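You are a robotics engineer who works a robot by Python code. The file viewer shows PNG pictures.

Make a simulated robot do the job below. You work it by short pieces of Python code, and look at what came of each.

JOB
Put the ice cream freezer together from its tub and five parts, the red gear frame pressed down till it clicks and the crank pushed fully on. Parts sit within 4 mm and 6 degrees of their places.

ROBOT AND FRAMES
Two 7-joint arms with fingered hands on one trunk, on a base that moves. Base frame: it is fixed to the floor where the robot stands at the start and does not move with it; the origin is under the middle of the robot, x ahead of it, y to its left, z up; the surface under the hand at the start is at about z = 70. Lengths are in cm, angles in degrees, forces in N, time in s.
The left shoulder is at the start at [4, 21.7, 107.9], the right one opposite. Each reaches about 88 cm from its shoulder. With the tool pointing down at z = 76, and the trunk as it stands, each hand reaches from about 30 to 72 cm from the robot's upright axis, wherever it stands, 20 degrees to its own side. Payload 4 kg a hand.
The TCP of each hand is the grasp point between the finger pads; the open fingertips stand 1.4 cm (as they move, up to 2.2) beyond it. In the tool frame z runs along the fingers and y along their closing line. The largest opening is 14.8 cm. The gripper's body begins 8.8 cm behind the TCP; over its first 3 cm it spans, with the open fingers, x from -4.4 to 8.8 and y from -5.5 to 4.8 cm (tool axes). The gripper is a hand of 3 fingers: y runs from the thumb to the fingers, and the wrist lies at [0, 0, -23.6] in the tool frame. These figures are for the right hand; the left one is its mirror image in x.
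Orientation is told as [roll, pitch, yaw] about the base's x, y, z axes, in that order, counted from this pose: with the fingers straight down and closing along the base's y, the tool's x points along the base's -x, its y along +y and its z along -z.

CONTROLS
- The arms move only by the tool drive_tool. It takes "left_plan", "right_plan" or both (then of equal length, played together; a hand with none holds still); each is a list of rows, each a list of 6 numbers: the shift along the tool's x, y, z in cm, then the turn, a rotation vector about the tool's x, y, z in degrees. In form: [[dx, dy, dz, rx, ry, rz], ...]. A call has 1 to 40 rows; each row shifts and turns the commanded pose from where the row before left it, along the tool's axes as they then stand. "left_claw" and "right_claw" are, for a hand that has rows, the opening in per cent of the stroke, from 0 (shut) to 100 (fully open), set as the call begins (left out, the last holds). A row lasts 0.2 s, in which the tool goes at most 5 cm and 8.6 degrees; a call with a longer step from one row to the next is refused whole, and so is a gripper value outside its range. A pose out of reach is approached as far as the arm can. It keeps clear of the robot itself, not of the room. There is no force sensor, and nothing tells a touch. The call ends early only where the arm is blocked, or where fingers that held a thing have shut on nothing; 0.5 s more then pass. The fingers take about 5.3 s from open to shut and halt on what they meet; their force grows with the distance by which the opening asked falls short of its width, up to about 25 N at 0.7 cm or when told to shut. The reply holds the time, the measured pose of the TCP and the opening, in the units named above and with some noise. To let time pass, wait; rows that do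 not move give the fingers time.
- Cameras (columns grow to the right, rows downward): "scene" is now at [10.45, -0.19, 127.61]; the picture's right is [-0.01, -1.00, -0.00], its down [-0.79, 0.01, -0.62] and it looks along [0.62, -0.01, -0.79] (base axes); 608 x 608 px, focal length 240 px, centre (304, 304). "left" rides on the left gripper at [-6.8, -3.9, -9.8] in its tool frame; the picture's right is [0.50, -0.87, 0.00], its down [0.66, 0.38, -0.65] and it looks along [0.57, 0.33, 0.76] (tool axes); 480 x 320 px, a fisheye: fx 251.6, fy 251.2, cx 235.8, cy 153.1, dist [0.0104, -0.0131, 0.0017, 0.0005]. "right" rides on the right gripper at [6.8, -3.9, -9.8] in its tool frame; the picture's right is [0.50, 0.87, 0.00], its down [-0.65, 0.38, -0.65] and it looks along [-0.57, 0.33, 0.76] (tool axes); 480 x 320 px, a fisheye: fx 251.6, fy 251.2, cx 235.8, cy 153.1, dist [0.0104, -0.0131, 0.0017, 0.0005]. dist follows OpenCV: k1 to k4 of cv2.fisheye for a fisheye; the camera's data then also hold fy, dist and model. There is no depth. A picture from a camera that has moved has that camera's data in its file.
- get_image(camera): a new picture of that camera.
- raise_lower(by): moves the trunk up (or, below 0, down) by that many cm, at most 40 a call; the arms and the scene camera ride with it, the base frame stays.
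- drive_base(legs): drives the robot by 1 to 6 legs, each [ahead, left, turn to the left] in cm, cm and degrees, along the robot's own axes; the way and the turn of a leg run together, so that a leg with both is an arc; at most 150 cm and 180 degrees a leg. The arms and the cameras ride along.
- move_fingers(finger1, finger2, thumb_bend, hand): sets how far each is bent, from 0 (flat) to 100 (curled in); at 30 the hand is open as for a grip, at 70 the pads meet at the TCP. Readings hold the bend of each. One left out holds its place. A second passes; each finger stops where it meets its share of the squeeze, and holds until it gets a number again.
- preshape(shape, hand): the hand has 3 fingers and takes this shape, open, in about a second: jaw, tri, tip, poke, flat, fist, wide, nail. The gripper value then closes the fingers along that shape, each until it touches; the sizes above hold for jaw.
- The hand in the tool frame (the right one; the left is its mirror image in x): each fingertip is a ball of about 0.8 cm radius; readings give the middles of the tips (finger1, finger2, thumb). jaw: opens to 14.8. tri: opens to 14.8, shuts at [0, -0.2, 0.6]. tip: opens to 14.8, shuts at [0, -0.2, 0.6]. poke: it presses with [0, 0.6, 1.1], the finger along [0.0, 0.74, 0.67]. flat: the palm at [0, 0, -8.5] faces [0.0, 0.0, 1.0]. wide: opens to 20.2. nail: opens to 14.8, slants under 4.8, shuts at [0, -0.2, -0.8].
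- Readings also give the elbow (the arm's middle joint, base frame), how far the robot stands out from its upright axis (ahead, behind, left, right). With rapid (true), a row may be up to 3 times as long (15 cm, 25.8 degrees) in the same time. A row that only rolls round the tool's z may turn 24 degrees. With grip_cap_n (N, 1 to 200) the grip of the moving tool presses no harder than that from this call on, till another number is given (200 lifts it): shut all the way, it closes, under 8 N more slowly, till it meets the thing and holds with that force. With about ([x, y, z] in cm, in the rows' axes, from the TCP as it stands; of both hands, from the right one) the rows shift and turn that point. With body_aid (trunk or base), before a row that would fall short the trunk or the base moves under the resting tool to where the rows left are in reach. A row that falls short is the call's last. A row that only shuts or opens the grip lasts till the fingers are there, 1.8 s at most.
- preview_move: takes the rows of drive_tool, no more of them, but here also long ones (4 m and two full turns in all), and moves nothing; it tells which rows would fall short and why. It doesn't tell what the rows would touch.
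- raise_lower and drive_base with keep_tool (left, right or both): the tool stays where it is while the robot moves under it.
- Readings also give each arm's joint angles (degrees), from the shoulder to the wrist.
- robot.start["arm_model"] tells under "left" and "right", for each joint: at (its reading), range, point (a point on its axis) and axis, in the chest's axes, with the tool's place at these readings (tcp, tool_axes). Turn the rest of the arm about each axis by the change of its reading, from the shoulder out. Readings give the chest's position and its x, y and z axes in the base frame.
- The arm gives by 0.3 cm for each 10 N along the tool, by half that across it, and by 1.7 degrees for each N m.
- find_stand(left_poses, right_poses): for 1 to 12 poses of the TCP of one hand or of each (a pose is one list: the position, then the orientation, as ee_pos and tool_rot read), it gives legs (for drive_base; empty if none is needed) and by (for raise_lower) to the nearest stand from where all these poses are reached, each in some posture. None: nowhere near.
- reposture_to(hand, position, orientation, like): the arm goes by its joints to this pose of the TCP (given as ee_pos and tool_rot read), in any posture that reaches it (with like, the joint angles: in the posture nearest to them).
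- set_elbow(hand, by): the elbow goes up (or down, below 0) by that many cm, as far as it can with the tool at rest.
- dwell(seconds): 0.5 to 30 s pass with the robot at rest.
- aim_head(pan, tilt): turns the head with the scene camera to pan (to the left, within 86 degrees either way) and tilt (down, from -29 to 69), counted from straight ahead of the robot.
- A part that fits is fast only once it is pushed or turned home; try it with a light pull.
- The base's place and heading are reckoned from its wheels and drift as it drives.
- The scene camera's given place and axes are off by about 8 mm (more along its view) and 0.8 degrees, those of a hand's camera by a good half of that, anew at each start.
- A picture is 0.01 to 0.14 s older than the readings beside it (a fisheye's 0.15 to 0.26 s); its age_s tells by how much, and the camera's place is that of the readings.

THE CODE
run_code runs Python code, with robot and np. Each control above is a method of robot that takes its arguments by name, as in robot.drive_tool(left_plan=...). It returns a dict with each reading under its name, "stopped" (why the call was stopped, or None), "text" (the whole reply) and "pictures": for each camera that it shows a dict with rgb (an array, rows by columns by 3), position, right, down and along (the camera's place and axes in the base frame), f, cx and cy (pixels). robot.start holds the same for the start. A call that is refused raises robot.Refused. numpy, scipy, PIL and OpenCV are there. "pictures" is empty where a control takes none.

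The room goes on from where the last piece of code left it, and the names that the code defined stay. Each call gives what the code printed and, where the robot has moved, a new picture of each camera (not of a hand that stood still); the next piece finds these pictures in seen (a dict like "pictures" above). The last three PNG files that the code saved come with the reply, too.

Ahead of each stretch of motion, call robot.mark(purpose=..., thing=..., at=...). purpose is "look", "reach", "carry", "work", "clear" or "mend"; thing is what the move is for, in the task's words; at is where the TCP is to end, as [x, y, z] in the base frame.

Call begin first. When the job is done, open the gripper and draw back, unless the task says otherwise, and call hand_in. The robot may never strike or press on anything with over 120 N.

Request:
begin()

```text
The code runs in /workdir/runs/start0.
t: 0.0
left_ee_pos: [55.49, 8.52, 112.78]
left_tool_rot: [-0.1, 0.0, 0.0]
left_grip_width: 14.77
left_shape: jaw
left_bend: [30.0, 30.0, 30.0]
left_fingertips: [[-7.08, 4.09, 0.62], [7.09, 4.2, 0.59], [0.04, -8.13, 0.59]]
left_joint angles: [125.9, 10.1, -106.9, 55.3, -101.5, 128.3, -92.3]
left_elbow: [33.98, 25.3, 128.55]
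right_ee_pos: [34.94, -28.63, 112.16]
right_tool_rot: [0.1, 0.1, -0.1]
right_grip_width: 14.79
right_shape: jaw
right_bend: [30.0, 30.0, 30.0]
right_fingertips: [[7.06, 4.08, 0.59], [-7.11, 4.07, 0.6], [0.04, -8.26, 0.69]]
right_joint angles: [127.8, 55.0, -84.0, 111.0, -118.1, 152.9, 91.0]
right_elbow: [22.24, -49.89, 122.64]
trunk travel left (down, up): [-24.9, 25.7]
robot x, y, heading: [-0.06, -0.12, -0.2]
stands out: [64.9, 27.6, 33.0, 56.9]
chest position: [0.15, -0.1, 107.95]
chest axes: [[1.0, 0.0, -0.0021], [0.0, 1.0, 0.0006], [0.0021, -0.0006, 1.0]]
head pan, tilt: [-0.8, 51.8]
at 0 s; pictures: scene, right, left
```

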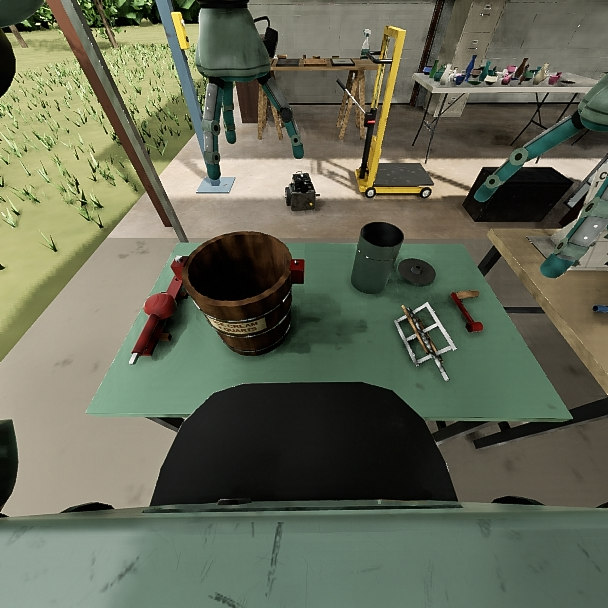

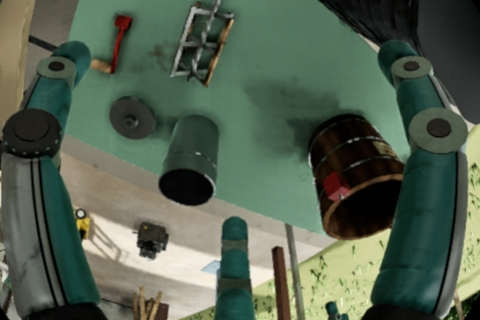

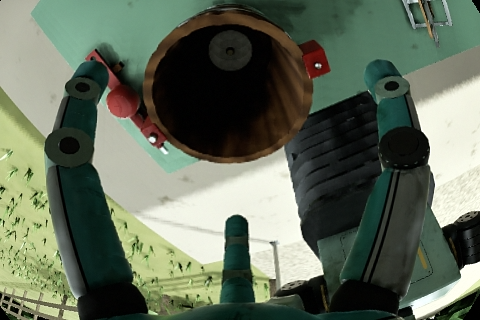

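```python
from PIL import Image
import cv2
P=robot.start['pictures']
for k in P: print(k,{a:b for a,b in P[k].items() if a!='rgb'})
print(robot.start.keys())
print(robot.start['arm_model'])
def crop(p,box,s,name):
    im=Image.fromarray(p['rgb']).crop(box); im=im.resize((im.width*s,im.height*s),Image.LANCZOS); im.save(name)
crop(P['scene'],(110,210,330,380),5,'a.png')
crop(P['scene'],(330,210,510,400),5,'b.png')
crop(P['left'],(0,0,480,320),2,'c.png')
```

```text
scene {'position': array([ 10.45,  -0.19, 127.61]), 'right': array([-1.320e-02, -9.999e-01, -6.000e-04]), 'down': array([-0.7867,  0.0107, -0.6172]), 'along': array([ 0.6172, -0.0077, -0.7868]), 'f': 240.2, 'cx': 304.0, 'cy': 304.0, 'age_s': 0.045}
right {'position': array([ 28.23, -32.63, 121.96]), 'right': array([-5.00e-01,  8.66e-01,  6.00e-04]), 'down': array([0.6554, 0.378 , 0.6539]), 'along': array([ 0.566 ,  0.3273, -0.7566]), 'f': 251.6, 'cx': 235.8, 'cy': 153.1, 'fy': 251.2, 'dist': array([ 0.0104, -0.0131,  0.0017,  0.0005]), 'model': 'fisheye', 'age_s': 0.23}
left {'position': array([ 62.28,   4.69, 122.44]), 'right': array([-5.002e-01, -8.660e-01,  7.000e-04]), 'down': array([-0.6553,  0.379 ,  0.6533]), 'along': array([-0.566 ,  0.3263, -0.757 ]), 'f': 251.6, 'cx': 235.8, 'cy': 153.1, 'fy': 251.2, 'dist': array([ 0.0104, -0.0131,  0.0017,  0.0005]), 'model': 'fisheye', 'age_s': 0.207}
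dict_keys(['stopped', 'text', 't', 'left_ee_pos', 'left_tool_rot', 'left_grip_width', 'left_shape', 'left_bend', 'left_fingertips', 'left_joint angles', 'left_elbow', 'right_ee_pos', 'right_tool_rot', 'right_grip_width', 'right_shape', 'right_bend', 'right_fingertips', 'right_joint angles', 'right_elbow', 'trunk travel left (down, up)', 'robot x, y, heading', 'stands out', 'chest position', 'chest axes', 'head pan, tilt', 'pictures', 'arm_model'])
{'left': {'at': [125.9, 10.14, -106.95, 55.26, -101.52, 128.27, -92.27], 'range': [[-66.0, 170.0], [-23.0, 147.0], [-147.0, 147.0], [2.0, 144.0], [-164.0, 164.0], [-164.0, 164.0], [-172.0, 172.0]], 'point': [[3.78, 14.7, -0.07], [3.78, 21.72, -0.07], [12.5, 23.65, 6.27], [33.78, 25.33, 20.65], [41.5, 21.4, 24.25], [54.85, 8.68, 28.37], [54.87, 8.67, 22.87]], 'axis': [[0.0, -1.0, 0.0006], [-0.588, 0.0005, 0.8089], [-0.7962, -0.1764, -0.5787], [0.5209, 0.2865, -0.8041], [-0.7066, 0.6733, -0.2179], [-0.0371, 0.8655, 0.4995], [-0.0044, 0.0006, 1.0]], 'slides': [False, False, False, False, False, False, False], 'tcp': [54.95, 8.66, 4.8], 'tool_axes': [[-1.0, -0.0007, -0.0044], [-0.0007, 1.0, -0.0006], [0.0044, -0.0006, -1.0]]}, 'right': {'at': [127.81, 55.04, -84.02, 110.96, -118.09, 152.86, 91.02], 'range': [[-66.0, 170.0], [-23.0, 147.0], [-147.0, 147.0], [2.0, 144.0], [-164.0, 164.0], [-164.0, 164.0], [-172.0, 172.0]], 'point': [[3.78, -14.58, -0.05], [3.78, -21.59, -0.05], [8.73, -30.57, 3.82], [22.02, -49.8, 14.59], [27.28, -44.15, 19.92], [34.44, -28.56, 27.82], [34.46, -28.56, 22.32]], 'axis': [[0.0, -1.0, 0.0006], [0.6147, -0.0005, -0.7887], [0.4519, -0.8194, 0.3527], [-0.6787, -0.0592, 0.732], [0.379, 0.8255, 0.4182], [-0.0143, 0.8658, -0.5002], [0.0029, 0.0, -1.0]], 'slides': [False, False, False, False, False, False, False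], 'tcp': [34.51, -28.56, 4.25], 'tool_axes': [[-1.0, -0.0004, -0.0029], [-0.0004, 1.0, 0.0], [0.0029, 0.0, -1.0]]}}
at 0 s; pictures: a.png, b.png, c.png
```

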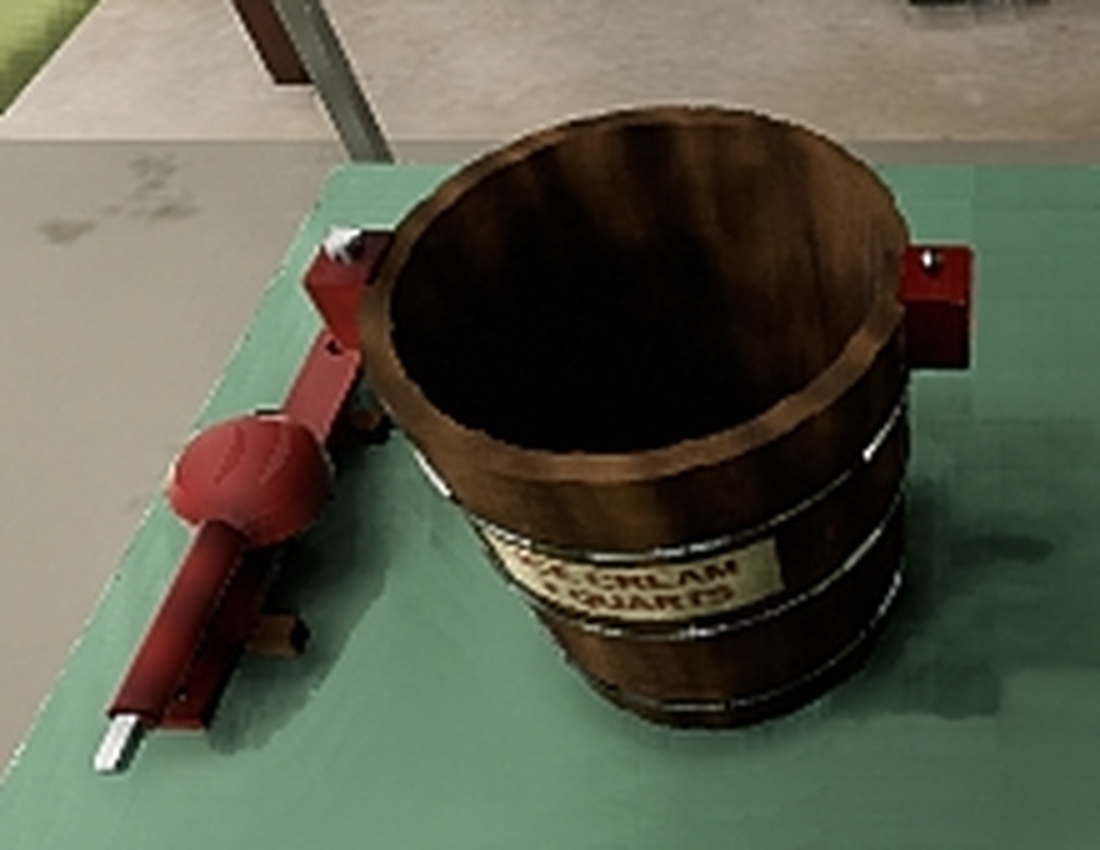

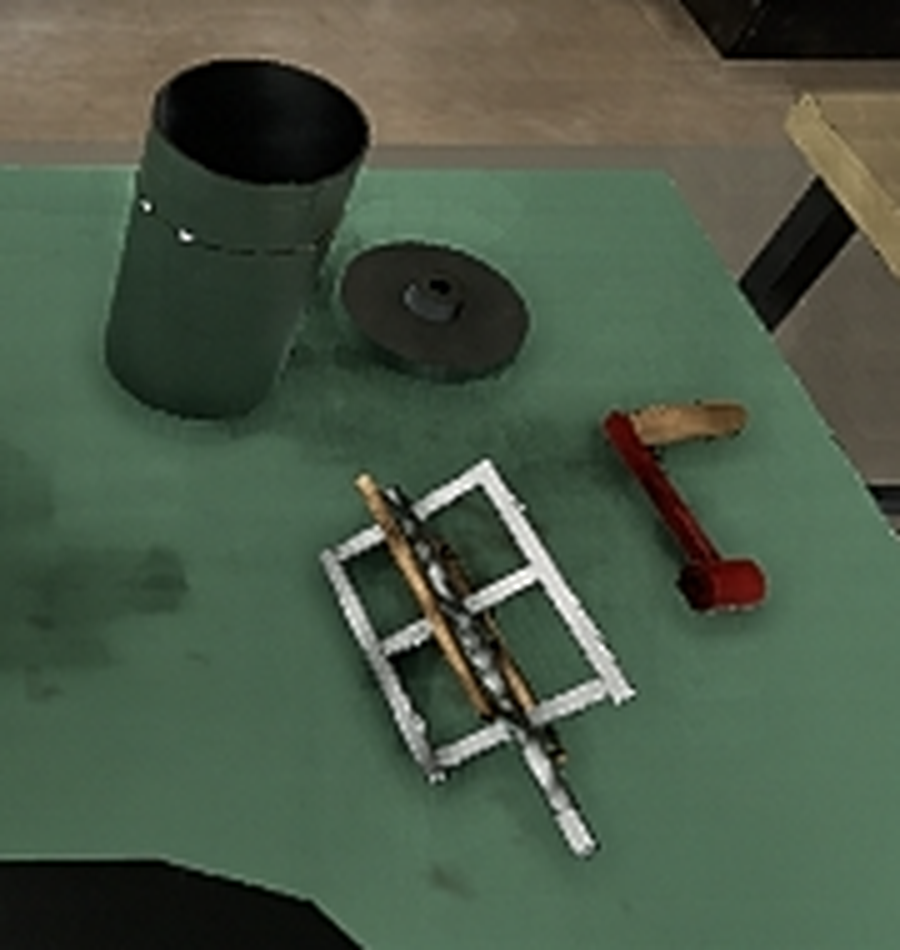

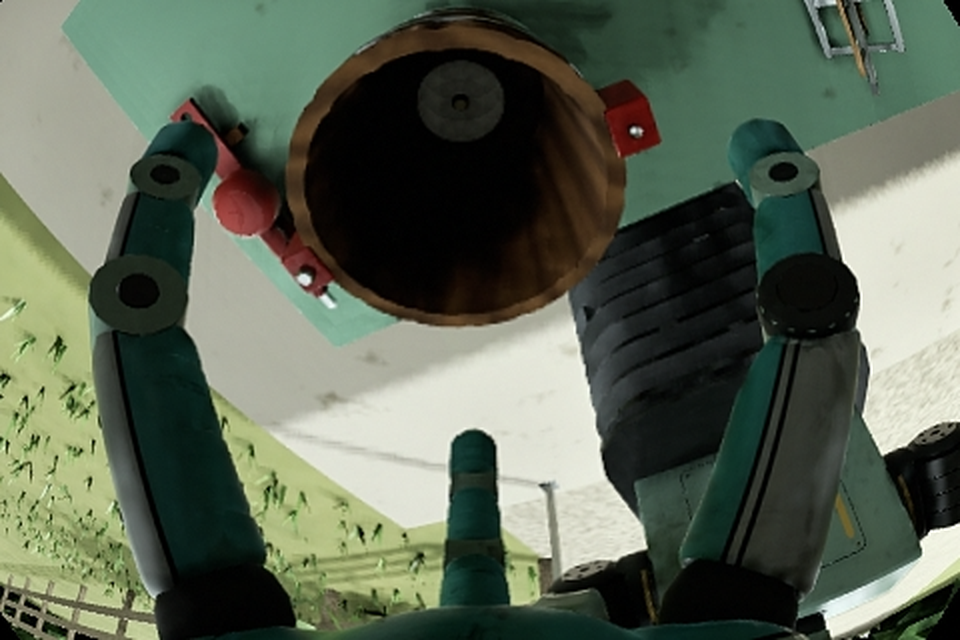

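```python
from scipy.spatial.transform import Rotation as Rot
from scipy.optimize import least_squares
def camR(p):
    R=np.stack([p['right'],p['down'],p['along']],1).astype(float)
    u,s,vt=np.linalg.svd(R); return u@vt
def ray(p,u,v):
    if p.get('model')=='fisheye':
        x=(u-p['cx'])/p['f']; y=(v-p['cy'])/p['fy']; td=np.hypot(x,y); k=p['dist']; t=td
        for i in range(20): t=td/(1+k[0]*t**2+k[1]*t**4+k[2]*t**6+k[3]*t**8)
        d=np.array([np.sin(t)*x/max(td,1e-9),np.sin(t)*y/max(td,1e-9),np.cos(t)])
    else:
        d=np.array([(u-p['cx'])/p['f'],(v-p['cy'])/p['f'],1.]); d/=np.linalg.norm(d)
    return np.array(p['position'],float),camR(p)@d
def proj(p,X):
    X=np.atleast_2d(np.array(X,float)); c=(X-p['position'])@camR(p)
    if p.get('model')=='fisheye':
        r=np.hypot(c[:,0],c[:,1]); t=np.arctan2(r,c[:,2]); k=p['dist']
        td=t*(1+k[0]*t**2+k[1]*t**4+k[2]*t**6+k[3]*t**8)
        return np.stack([p['cx']+p['f']*td*c[:,0]/np.maximum(r,1e-9),p['cy']+p['fy']*td*c[:,1]/np.maximum(r,1e-9)],1)
    return np.stack([p['cx']+p['f']*c[:,0]/c[:,2],p['cy']+p['f']*c[:,1]/c[:,2]],1)
def onz(p,u,v,z):
    o,d=ray(p,u,v); return o+d*(z-o[2])/d[2]
def tri(*obs):
    A=np.zeros((3,3));b=np.zeros(3);rs=[]
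    for p,u,v in obs:
        o,d=ray(p,u,v);M=np.eye(3)-np.outer(d,d);A+=M;b+=M@o;rs.append((o,M))
    X=np.linalg.solve(A,b); return X.round(2),[round(float(np.linalg.norm(M@(X-o))),2) for o,M in rs]
def avg(cam,n=8):
    ps=[robot.get_image(camera=cam)['pictures'][cam] for i in range(n)]
    p=dict(ps[-1]); p['f32']=np.mean([q['rgb'].astype(np.float32) for q in ps],0); p['rgb']=p['f32'].round().astype(np.uint8)
    for k in ['position','right','down','along']: p[k]=np.mean([q[k] for q in ps],0)
    return p
from PIL import ImageDraw
def crop(p,box,s,name,pts=None,gamma=1.0,grid=True,lines=None):
    a=p.get('f32',p['rgb']).astype(np.float32); a=(255*(a/255)**gamma).clip(0,255).astype(np.uint8)
    im=Image.fromarray(a).crop(box); im=im.resize((im.width*s,im.height*s),Image.BICUBIC)
    d=ImageDraw.Draw(im)
    T=lambda u,v:((u-box[0]+.5)*s,(v-box[1]+.5)*s)
    if grid:
        st=10 if s>=5 else 20 if s>=3 else 40
        for u in range((box[0]//st+1)*st,box[2],st):
            x=T(u,0)[0]; d.line([x,0,x,8],fill=(255,255,0)); d.text((x+2,8),str(u),fill=(255,255,0))
            for v in range((box[1]//st+1)*st,box[3],st):
                y=T(0,v)[1]; d.rectangle([x-.5,y-.5,x+.5,y+.5],fill=(255,255,0))
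        for v in range((box[1]//st+1)*st,box[3],st):
            y=T(0,v)[1]; d.line([0,y,8,y],fill=(255,255,0)); d.text((10,y-5),str(v),fill=(255,255,0))
    if pts is not None:
        for u,v in proj(p,pts):
            x,y=T(u,v); d.ellipse([x-1.5,y-1.5,x+1.5,y+1.5],fill=(0,255,255))
    if lines is not None:
        for L in lines: d.line([T(u,v) for u,v in proj(p,L)],fill=(0,255,255))
    im.save(name)
S0=avg('scene');R0=avg('right');L0=avg('left')
for p in (S0,R0,L0): print(p['position'],p['along'])
crop(S0,(380,280,500,390),9,'a.png',gamma=.75)
crop(R0,(80,0,260,215),5,'b.png',gamma=.75)
crop(L0,(70,0,340,180),4,'c.png',gamma=.6)
```

```text
[ 10.45  -0.19 127.61] [ 0.6172 -0.0077 -0.7868]
[ 28.23 -32.63 121.96] [ 0.566   0.3273 -0.7566]
[ 62.28   4.69 122.44] [-0.566   0.3263 -0.757 ]
at 0 s; pictures: a.png, b.png, c.png
```

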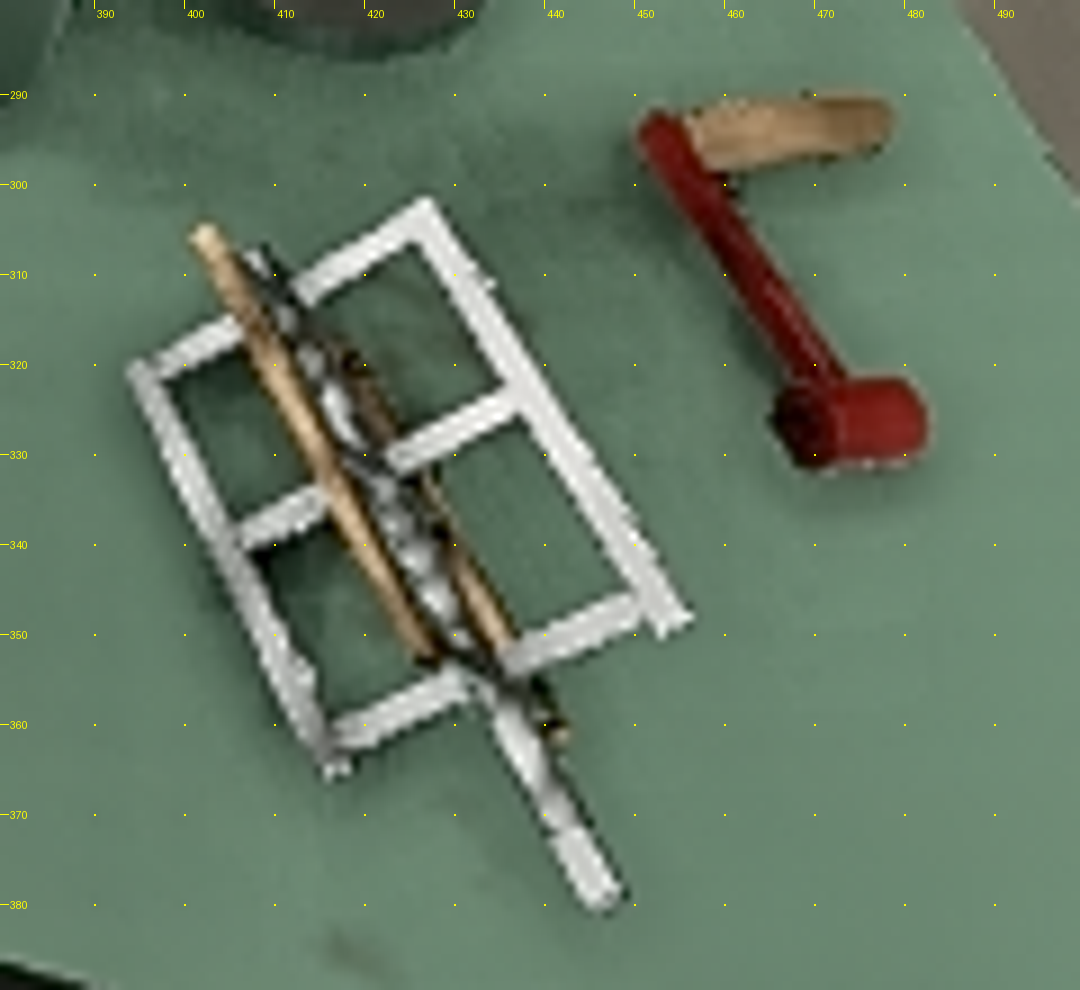

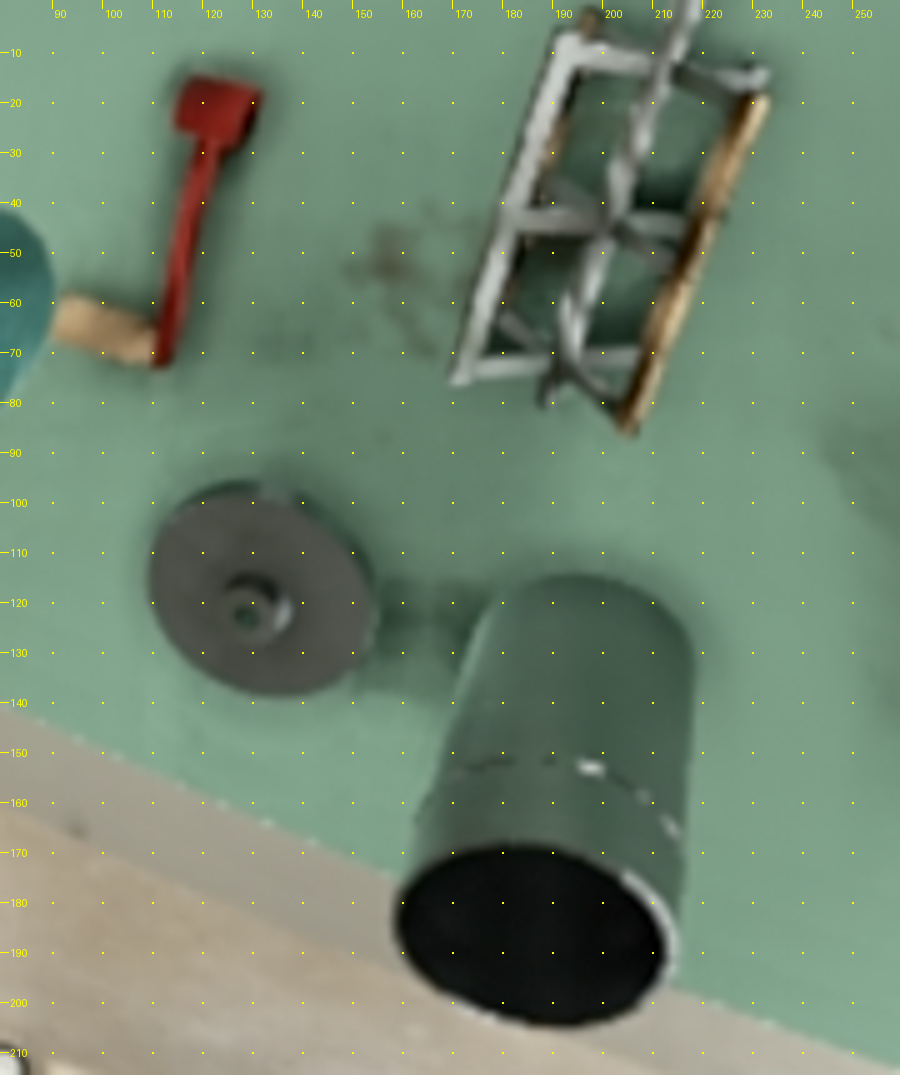

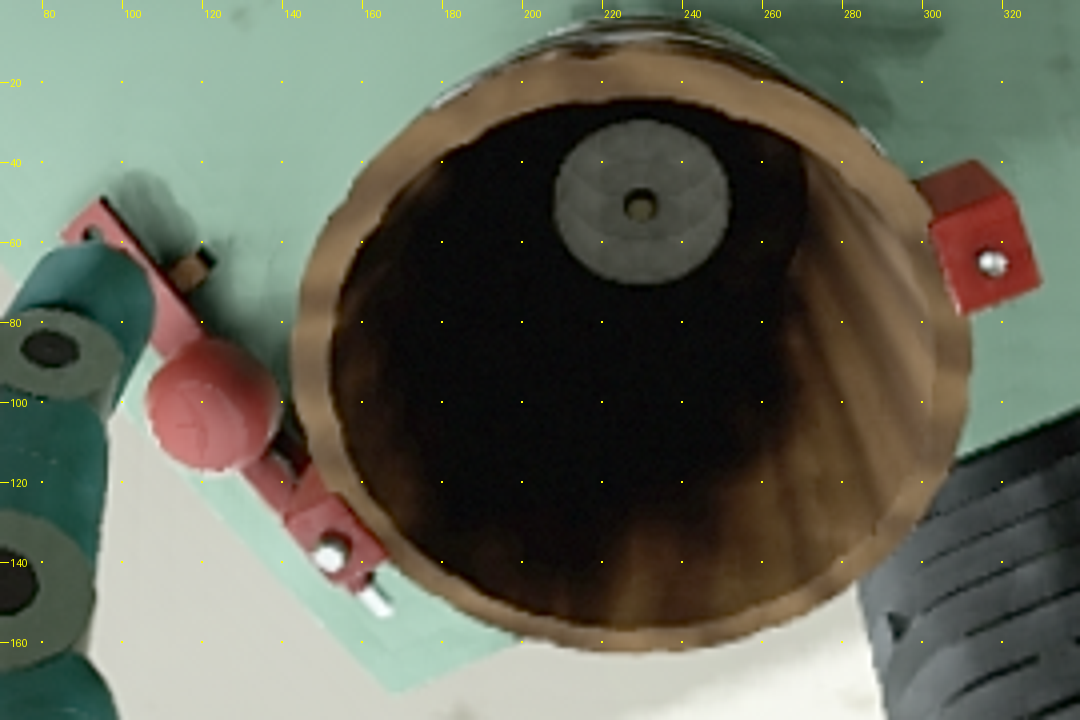

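```python
crop(S0,(115,225,225,375),7,'a.png',gamma=.7)
crop(S0,(160,215,320,365),7,'b.png',gamma=.6)
crop(S0,(340,210,450,305),9,'c.png',gamma=.6)
```

```text
at 0 s; pictures: a.png, b.png, c.png
```

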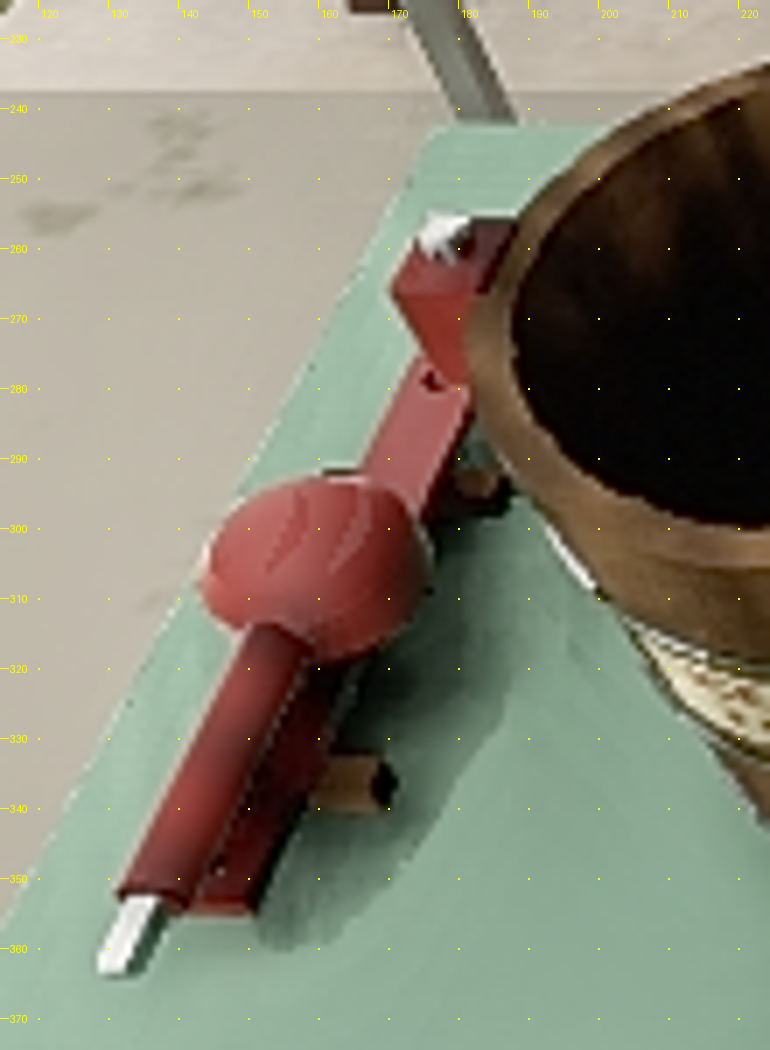

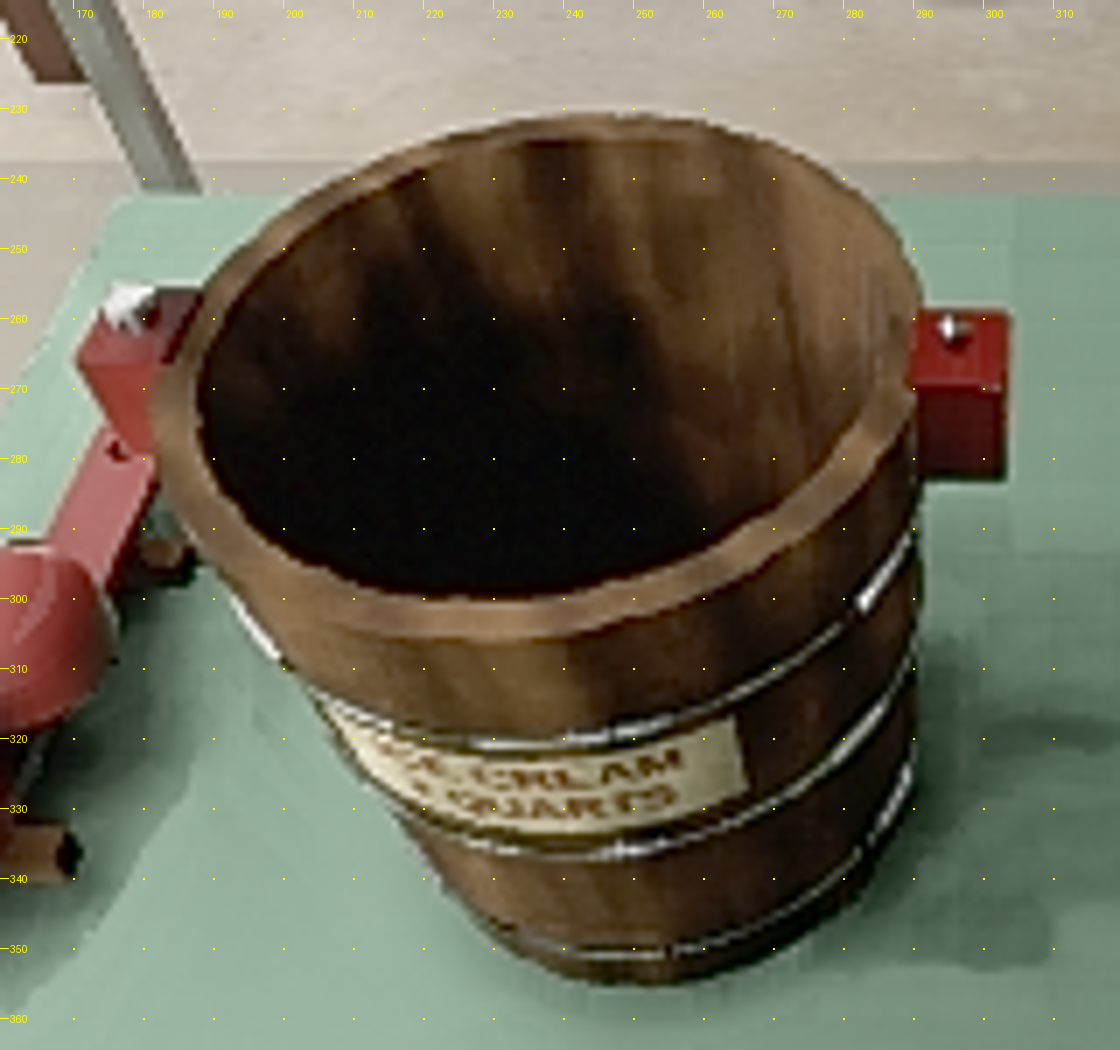

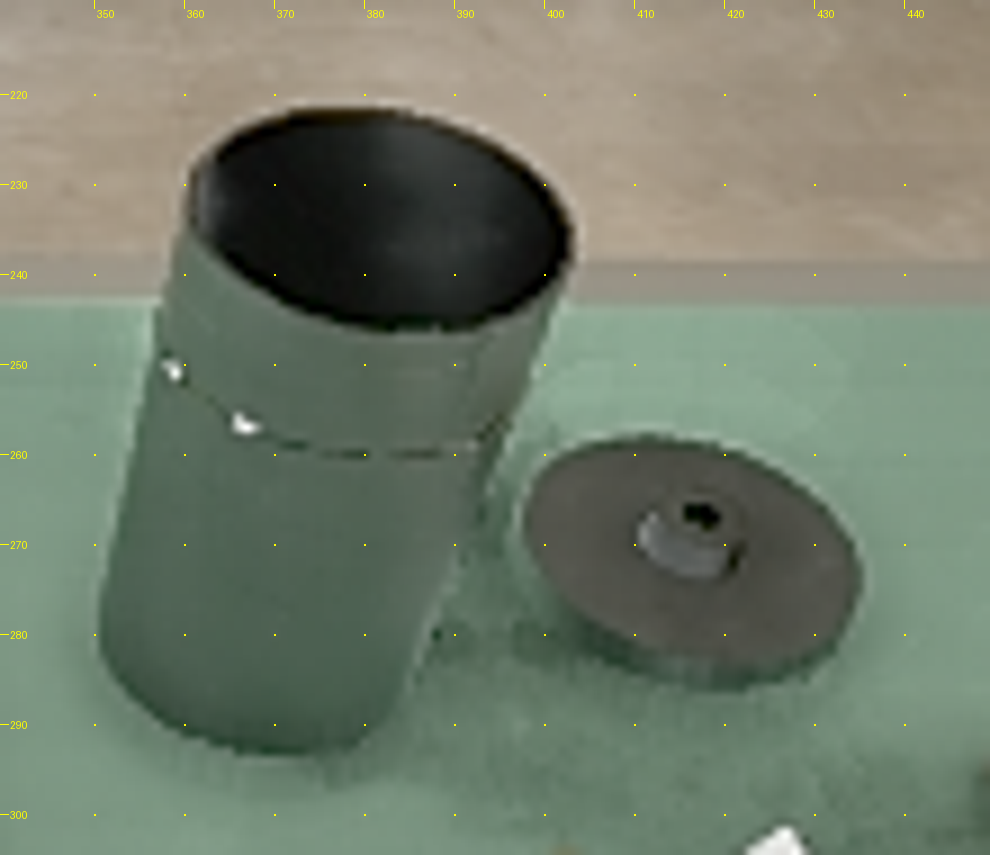

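```python
crop(R0,(280,90,430,260),6,'a.png',gamma=.6)
crop(L0,(370,0,480,80),8,'b.png',gamma=.7)
crop(R0,(0,0,480,320),2,'c.png',gamma=.7)
```

```text
at 0 s; pictures: a.png, b.png, c.png
```

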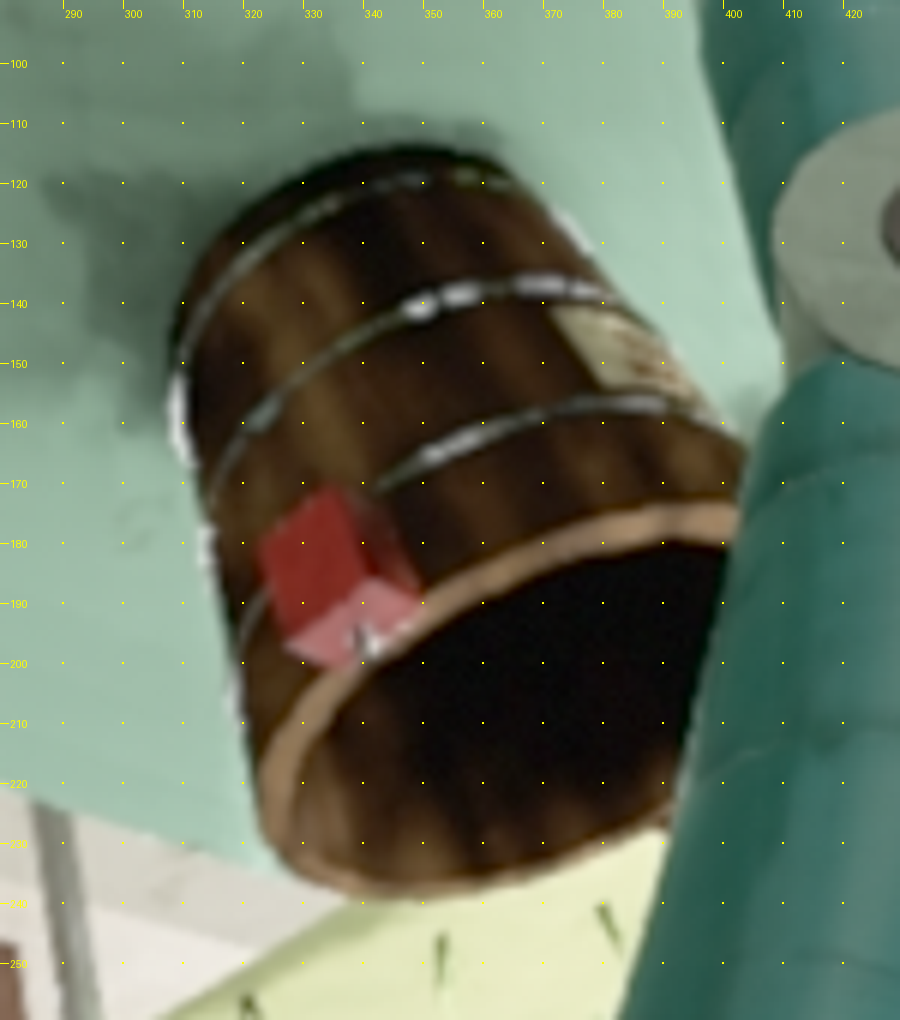

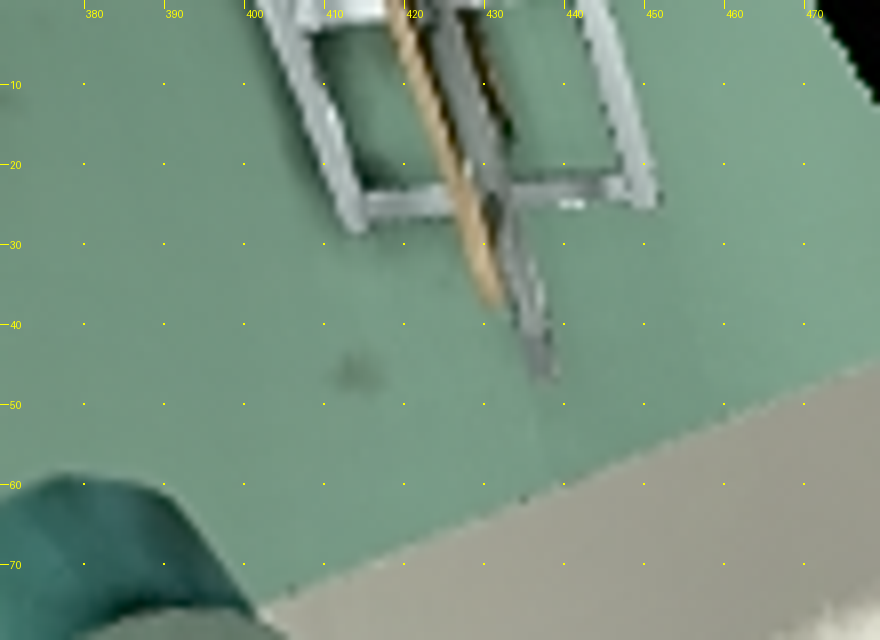

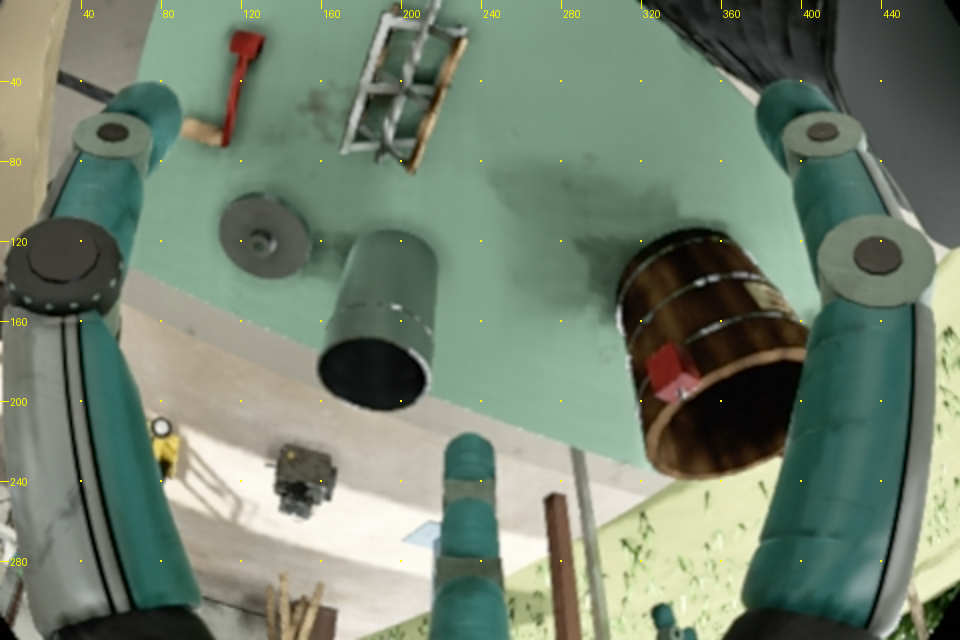

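```python
F={
'pinR':[(S0,295,260.3),(L0,317.7,65.5),(R0,341,198.5)],
'pinL':[(S0,177.5,257.5),(L0,151.5,138.5)],
'lugRnear':[(S0,303,269.5),(L0,329.7,70),(R0,340.5,186)],
'lugRfar':[(S0,303.5,259),(L0,323,48),(R0,327,197.5)],
'lugLnear':[(S0,170.3,266.3),(L0,154.5,147.5)],
'tabFL':[(S0,176,242.3),(L0,31,14)],
'tabNL':[(S0,86,413),(L0,168.5,172.7)],
'dashtop':[(S0,446,379),(L0,437,47)],
'holefar':[(S0,176,279),(L0,92.5,58)],
'shaftend':[(S0,131,363),(L0,166,152.5)],
'lidhole':[(S0,417.3,266.5),(R0,128.5,122.5)],
'cantop':[(S0,381.7,234),(R0,186.5,186.5)],
'dashA':[(S0,426.5,302),(R0,171.5,75.5)],
'dashB':[(S0,454.5,349),(R0,193,6.5),(L0,450,25)],
'dashC':[(S0,417,365),(L0,414,28)],
'dashW':[(S0,402,305),(R0,205,85.5)],
'dashW2':[(S0,427,352),(R0,231,19),(L0,431,37.5)],
'dashbot':[(S0,407.5,307.5),(R0,188,80.5)],
'crankEl':[(S0,452.5,293),(R0,111.5,72)],
'crankHub':[(S0,475,326),(R0,123,21.5)],
'dome':[(S0,159.5,305),(L0,122.5,100.5)],
}
for k,o in F.items(): print(k,*tri(*o))
for z in (71,72,73,74): print(onz(L0,229.7,50.5,z))
```

```text
pinR [48.36  1.32 94.46] [0.37, 0.1, 0.36]
pinL [49.74 26.1  93.96] [0.17, 0.17]
lugRnear [46.62 -0.2  93.41] [0.37, 0.14, 0.31]
lugRfar [49.92 -0.4  93.54] [0.47, 0.12, 0.46]
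lugLnear [47.86 27.35 93.26] [0.22, 0.22]
tabFL [86.93 48.25 69.56] [0.11, 0.11]
tabNL [25.53 50.01 68.56] [0.08, 0.08]
dashtop [ 30.52 -32.92  73.36] [0.21, 0.21]
holefar [65.55 40.74 71.27] [0.04, 0.04]
shaftend [35.34 41.03 73.87] [0.2, 0.2]
lidhole [ 71.05 -39.77  70.81] [0.19, 0.19]
cantop [ 66.38 -22.24  87.72] [0.35, 0.35]
dashA [ 50.97 -34.06  76.43] [0.12, 0.12]
dashB [ 36.7  -36.02  76.25] [0.11, 0.26, 0.33]
dashC [ 35.62 -29.11  69.65] [0.24, 0.24]
dashW [ 49.93 -27.13  76.42] [0.03, 0.03]
dashW2 [ 35.68 -29.03  76.66] [0.15, 0.2, 0.32]
dashbot [ 52.27 -30.52  72.49] [0.23, 0.23]
crankEl [ 60.09 -48.24  69.38] [0.13, 0.13]
crankHub [ 47.07 -49.21  70.03] [0.06, 0.06]
dome [53.04 40.5  73.57] [0.01, 0.01]
[48.9203477  13.83120748 71.        ]
[49.180061   13.65350127 72.        ]
[49.43977431 13.47579506 73.        ]
[49.69948761 13.29808885 74.        ]
at 0 s; pictures: none, as the robot has not moved
```

```python
crop(L0,(195,15,265,85),12,'a.png',gamma=.5)
crop(L0,(260,60,480,320),4,'b.png',gamma=.5)
crop(S0,(60,360,600,608),2,'c.png',gamma=.45)
for nm,ps in dict(can=[[66.4,-22.2,85,0,0,0],[49,13.7,113,0,0,0],[49,13.7,87,0,0,0]],lid=[[71,-39.8,71.5,0,0,0],[49,13.7,100,0,0,0]],crank=[[50,-49,71.5,0,0,0],[48,-8,97,0,0,0]]).items():
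    print(nm,robot.find_stand(right_poses=ps))
```

```text
can {'stopped': None, 'text': 'legs: [[0.0, 7.5, 0.0], [0.0, 0.0, 15.0]]\nby: 10.0', 'legs': [[0.0, 7.5, 0.0], [0.0, 0.0, 15.0]], 'by': 10.0, 'pictures': {}}
lid {'stopped': None, 'text': 'legs: [[0.0, -30.0, 0.0], [0.0, 0.0, 90.0]]\nby: 0.0', 'legs': [[0.0, -30.0, 0.0], [0.0, 0.0, 90.0]], 'by': 0.0, 'pictures': {}}
crank {'stopped': None, 'text': 'legs: [[0.0, -7.5, 0.0]]\nby: 0.0', 'legs': [[0.0, -7.5, 0.0]], 'by': 0.0, 'pictures': {}}
at 0 s; pictures: scene, a.png, b.png, c.png
```

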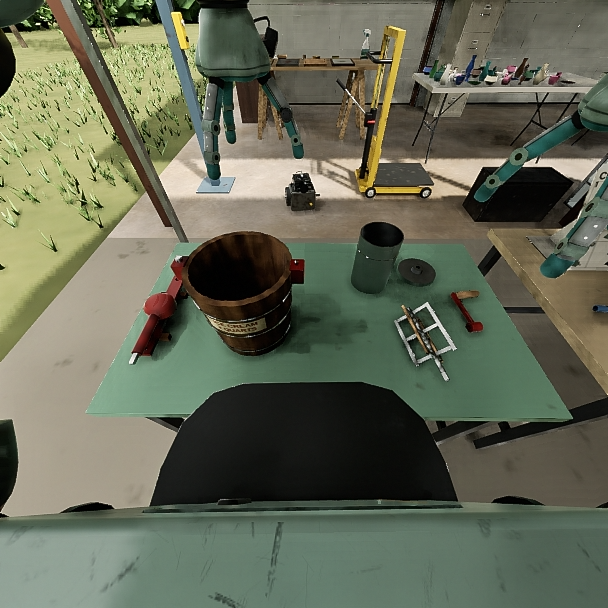

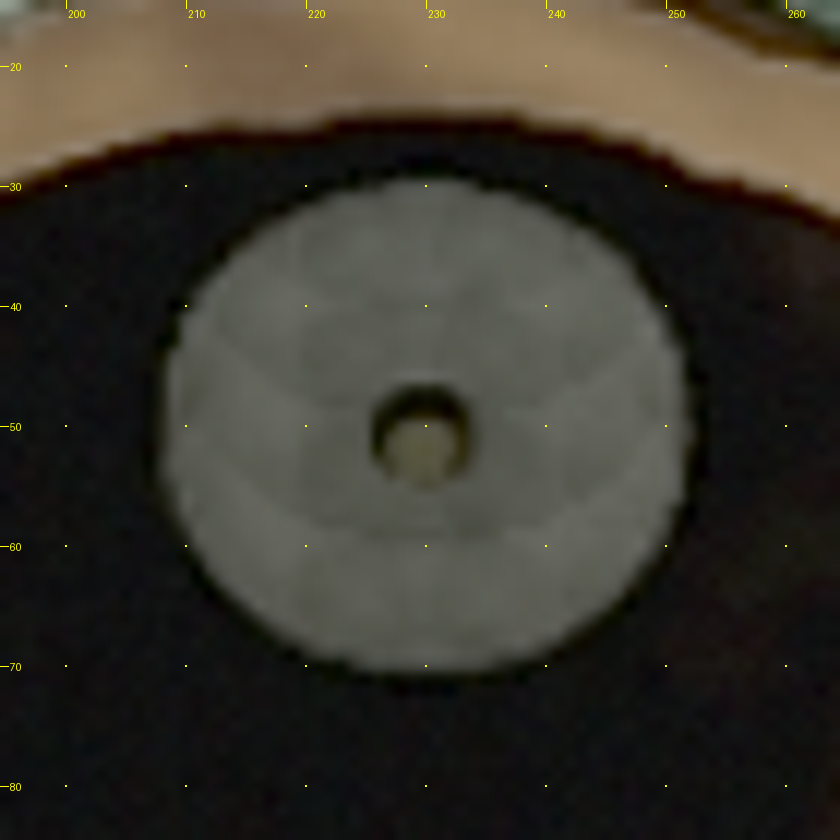

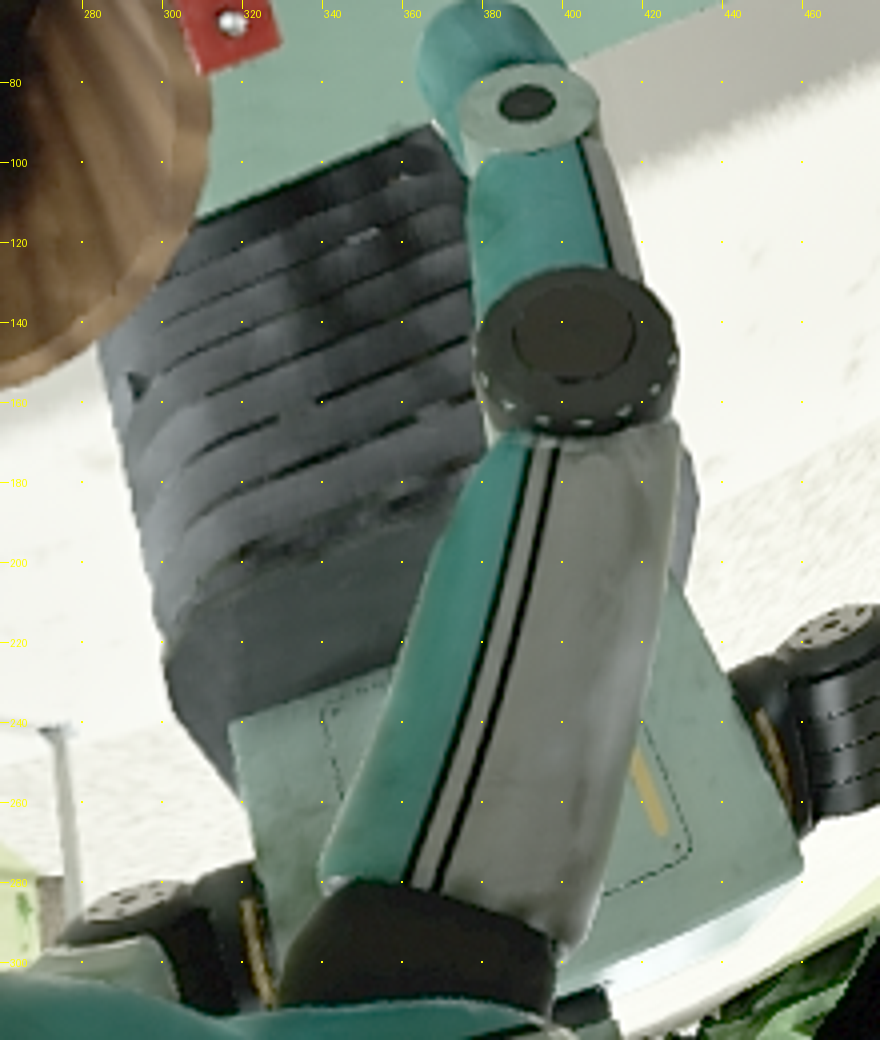

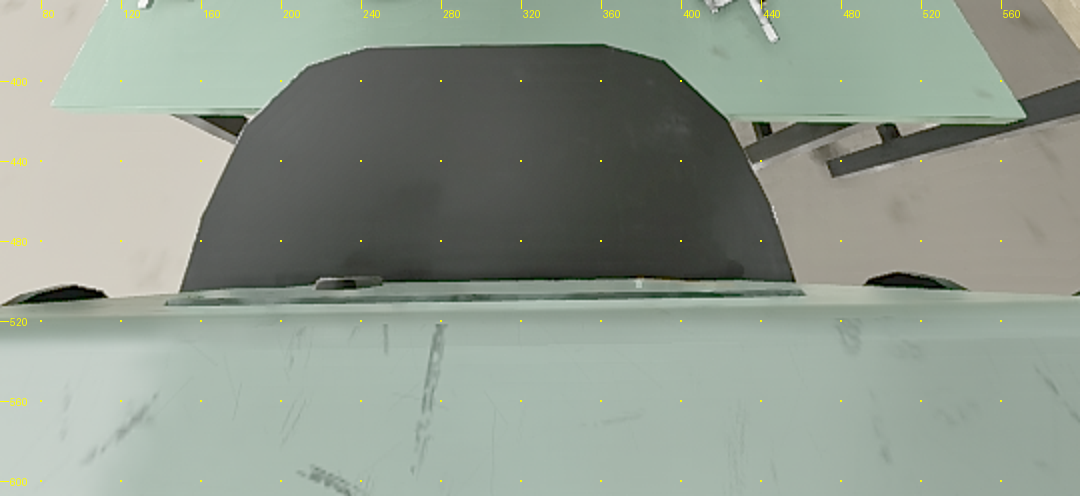

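```python
from scipy.ndimage import map_coordinates, gaussian_filter
S0['cam']='scene';R0['cam']='right';L0['cam']='left'
for p in (S0,R0,L0): p['ep']=0
PAR={'scene':np.zeros(6),'right':np.zeros(6),'left':np.zeros(6)}
PRI={'scene':(np.zeros(6),np.array([.45,.45,.7,.5,.5,.5])),'right':(np.zeros(6),np.array([.27,.27,.4,.3,.3,.3])),'left':(np.zeros(6),np.array([.27,.27,.4,.3,.3,.3]))}
def cal(p,par=None):
    par=par or PAR
    o=par[p['cam']]; R=p.get('R0')
    if R is None: R=p['R0']=camR(p)
    pos=np.array(p['position'])+R@o[:3]; R=R@cv2.Rodrigues(np.radians(o[3:6]))[0]
    k='ep%d'%p.get('ep',0)
    if k in par:
        e=par[k]; Re=cv2.Rodrigues(np.array([0,0,np.radians(e[2])]))[0]; pos=Re@pos+[e[0],e[1],0]; R=Re@R
    k=p.get('jit')
    if k in par:
        e=par[k]; pos=pos+e[:3]; R=cv2.Rodrigues(np.radians(e[3:]))[0]@R
    q=dict(p); q['position']=pos; q['right'],q['down'],q['along']=R.T; q['Rc']=R
    return q
_camR=camR
def camR(p): return p['Rc'] if 'Rc' in p else _camR(p)
def circ(c,r,a=None):
    a=np.radians(np.arange(0,361,3) if a is None else np.array(a,float)); return np.stack([c[0]+r*np.cos(a),c[1]+r*np.sin(a),c[2]+0*a],1)
def edges(p,fn,ts,w=2.5,thr=4,par=None):
    q=cal(p,par); ts=np.array(ts,float); uv=proj(q,fn(ts)); t=proj(q,fn(ts+1e-3))-uv; t/=np.linalg.norm(t,axis=1)[:,None]; n=np.stack([-t[:,1],t[:,0]],1)
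    im=p.get('f32',p['rgb']).astype(np.float32); s=np.arange(-w-.5,w+.51,.125); out=[];tt=[]
    H,W=im.shape[:2]
    for i in range(len(ts)):
        if not(3<uv[i,0]<W-4 and 3<uv[i,1]<H-4): continue
        prof=0
        for k in(-1,0,1):
            pp=uv[i]+s[:,None]*n[i]+k*t[i]; prof=prof+np.stack([map_coordinates(im[:,:,c],[pp[:,1],pp[:,0]],order=1) for c in range(3)],1)/3
        g=np.linalg.norm(prof[8:]-prof[:-8],axis=1); ss=s[4:-4]; j=g.argmax()
        if g[j]<thr or j<2 or j>len(g)-3: continue
        m=(abs(ss-ss[j])<1.3); wt=np.clip(g-0.5*g[j],0,None)*m
        out.append(uv[i]+n[i]*(wt@ss)/wt.sum()); tt.append(ts[i])
    return np.array(out),np.array(tt)
def curve_res(q,fn,ts,uv):
    ts=ts.copy()
    for it in range(2):
        a=proj(q,fn(ts)); t=(proj(q,fn(ts+1e-3))-a)/1e-3; L=np.linalg.norm(t,axis=1); d=uv-a
        ts=ts+(d*t).sum(1)/L**2
    return (d[:,0]*-t[:,1]+d[:,1]*t[:,0])/L
OBS={}   # name -> (picture, function(par,q)->residuals)
def add_pt(name,p,fn,u,v,sig=.6): OBS[name]=(p,lambda par,q:(proj(q,fn(par))[0]-[u,v])/sig,np.array([[u,v]]))
def add_curve(name,p,mk,ts,w=2.5,sig=.8,thr=4):
    uv,tt=edges(p,mk(PAR,cal(p)),ts,w,thr)
    if len(tt): OBS[name]=(p,lambda par,q:curve_res(q,mk(par,q),tt,uv)/sig,uv)
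    else: OBS.pop(name,None)
def solve(keys=None,obs=None,verbose=True):
    keys=keys or list(PAR); obs=obs or list(OBS); sz=[len(PAR[k]) for k in keys]; ix=np.cumsum([0]+sz)
    def un(x):
        par=dict(PAR)
        for i,k in enumerate(keys): par[k]=x[ix[i]:ix[i+1]]
        return par
    def f(x,sep=False):
        par=un(x); C={}; rs=[]
        for n in obs:
            p,fn=OBS[n][:2]
            if id(p) not in C: C[id(p)]=cal(p,par)
            r=fn(par,C[id(p)]); rs.append(r if sep else np.sign(r)*np.sqrt(np.log1p(r*r)))
        if sep: return rs
        for k in keys:
            if k in PRI: rs.append((par[k]-PRI[k][0])/PRI[k][1])
        return np.concatenate(rs)
    r=least_squares(f,np.concatenate([PAR[k] for k in keys]).astype(float),max_nfev=40)
    PAR.update(un(r.x)); sd=np.sqrt(np.diag(np.linalg.pinv(r.jac.T@r.jac)))
    if verbose:
        for i,k in enumerate(keys):
            if not k.startswith('p_') and not k.startswith('j_'): print(k,PAR[k].round(2),'+-',sd[ix[i]:ix[i+1]].round(2))
        print({n:round(float(np.median(abs(x))),2) for n,x in zip(obs,f(r.x,True)) if np.median(abs(x))>.6})
np.set_printoptions(suppress=True,linewidth=160)
for k,o in F.items():
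    if k in('cantop','dome','crankHub'): continue
    PAR['p_'+k]=tri(*o)[0]
    for p,u,v in o: add_pt(k+p['cam'],p,lambda par,k=k:par['p_'+k],u,v,.6 if k[:3] in('pin','lug','tab') else 1.0)
PAR['tub']=np.array([49.1,13.7,93.8,11.0,9.8]); PAR['can']=np.array([66.4,-22.2,87.7,5.6]); PAR['plate']=np.array([71.5,4.6]); PAR['tz']=np.array([69.6])
PAR['tubb']=np.array([9.5]); PAR['lid']=np.array([71,-39.8,71,6.])
tubO=lambda par,q:(lambda t:circ(par['tub'][:3],par['tub'][3],t))
tubI=lambda par,q:(lambda t:circ(par['tub'][:3],par['tub'][4],t))
plate=lambda par,q:(lambda t:circ([*par['tub'][:2],par['plate'][0]],par['plate'][1],t))
tubB=lambda par,q:(lambda t:circ([*par['tub'][:2],par['tz'][0]],par['tubb'][0],t))
canT=lambda par,q:(lambda t:circ(par['can'][:3],par['can'][3],t))
canB=lambda par,q:(lambda t:circ([*par['can'][:2],par['tz'][0]],par['can'][3],t))
solve([k for k in PAR if k.startswith('p_') or k in PRI])
for k in PAR:
    if k.startswith('p_'): print(k,PAR[k].round(2))
def show(p,box,s,name,mks,gamma=.7,pts=None):
    q=cal(p); crop(q,box,s,name,gamma=gamma,lines=[m(PAR,q)(np.arange(0,361,3.)) for m in mks],pts=pts)
M=[tubO,tubI,plate,tubB,canT,canB]
show(S0,(160,210,440,370),4,'a.png',M);show(R0,(140,100,420,250),4,'b.png',M);show(L0,(120,0,340,180),4,'c.png',M)
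```

```text
scene [-0.18 -0.14 -0.35  0.18  0.13  0.18] +- [0.3  0.34 0.37 0.34 0.29 0.28]
right [ 0.04 -0.16  0.36  0.14 -0.02 -0.06] +- [0.23 0.24 0.31 0.27 0.26 0.23]
left [ 0.07  0.05 -0.35 -0.03  0.16 -0.08] +- [0.25 0.23 0.29 0.26 0.25 0.25]
{'pinRscene': 0.67, 'pinRright': 0.74, 'lugRfarscene': 0.65, 'lugRfarright': 0.73, 'tabNLleft': 0.72}
p_pinR [48.41  1.1  94.48]
p_pinL [49.79 25.98 94.39]
p_lugRnear [46.64 -0.35 93.45]
p_lugRfar [49.94 -0.55 93.64]
p_lugLnear [47.91 27.24 93.69]
p_tabFL [86.57 47.65 70.55]
p_tabNL [25.67 49.67 69.32]
p_dashtop [ 30.61 -33.19  73.5 ]
p_holefar [65.51 40.38 71.99]
p_shaftend [35.42 40.75 74.49]
p_lidhole [ 70.2  -39.52  71.73]
p_dashA [ 50.62 -33.97  77.03]
p_dashB [ 36.74 -36.14  76.53]
p_dashC [ 35.74 -29.33  69.83]
p_dashW [ 49.7  -27.16  76.77]
p_dashW2 [ 35.71 -29.19  76.86]
p_dashbot [ 51.99 -30.49  73.03]
p_crankEl [ 59.33 -47.77  70.48]
at 0 s; pictures: a.png, b.png, c.png
```

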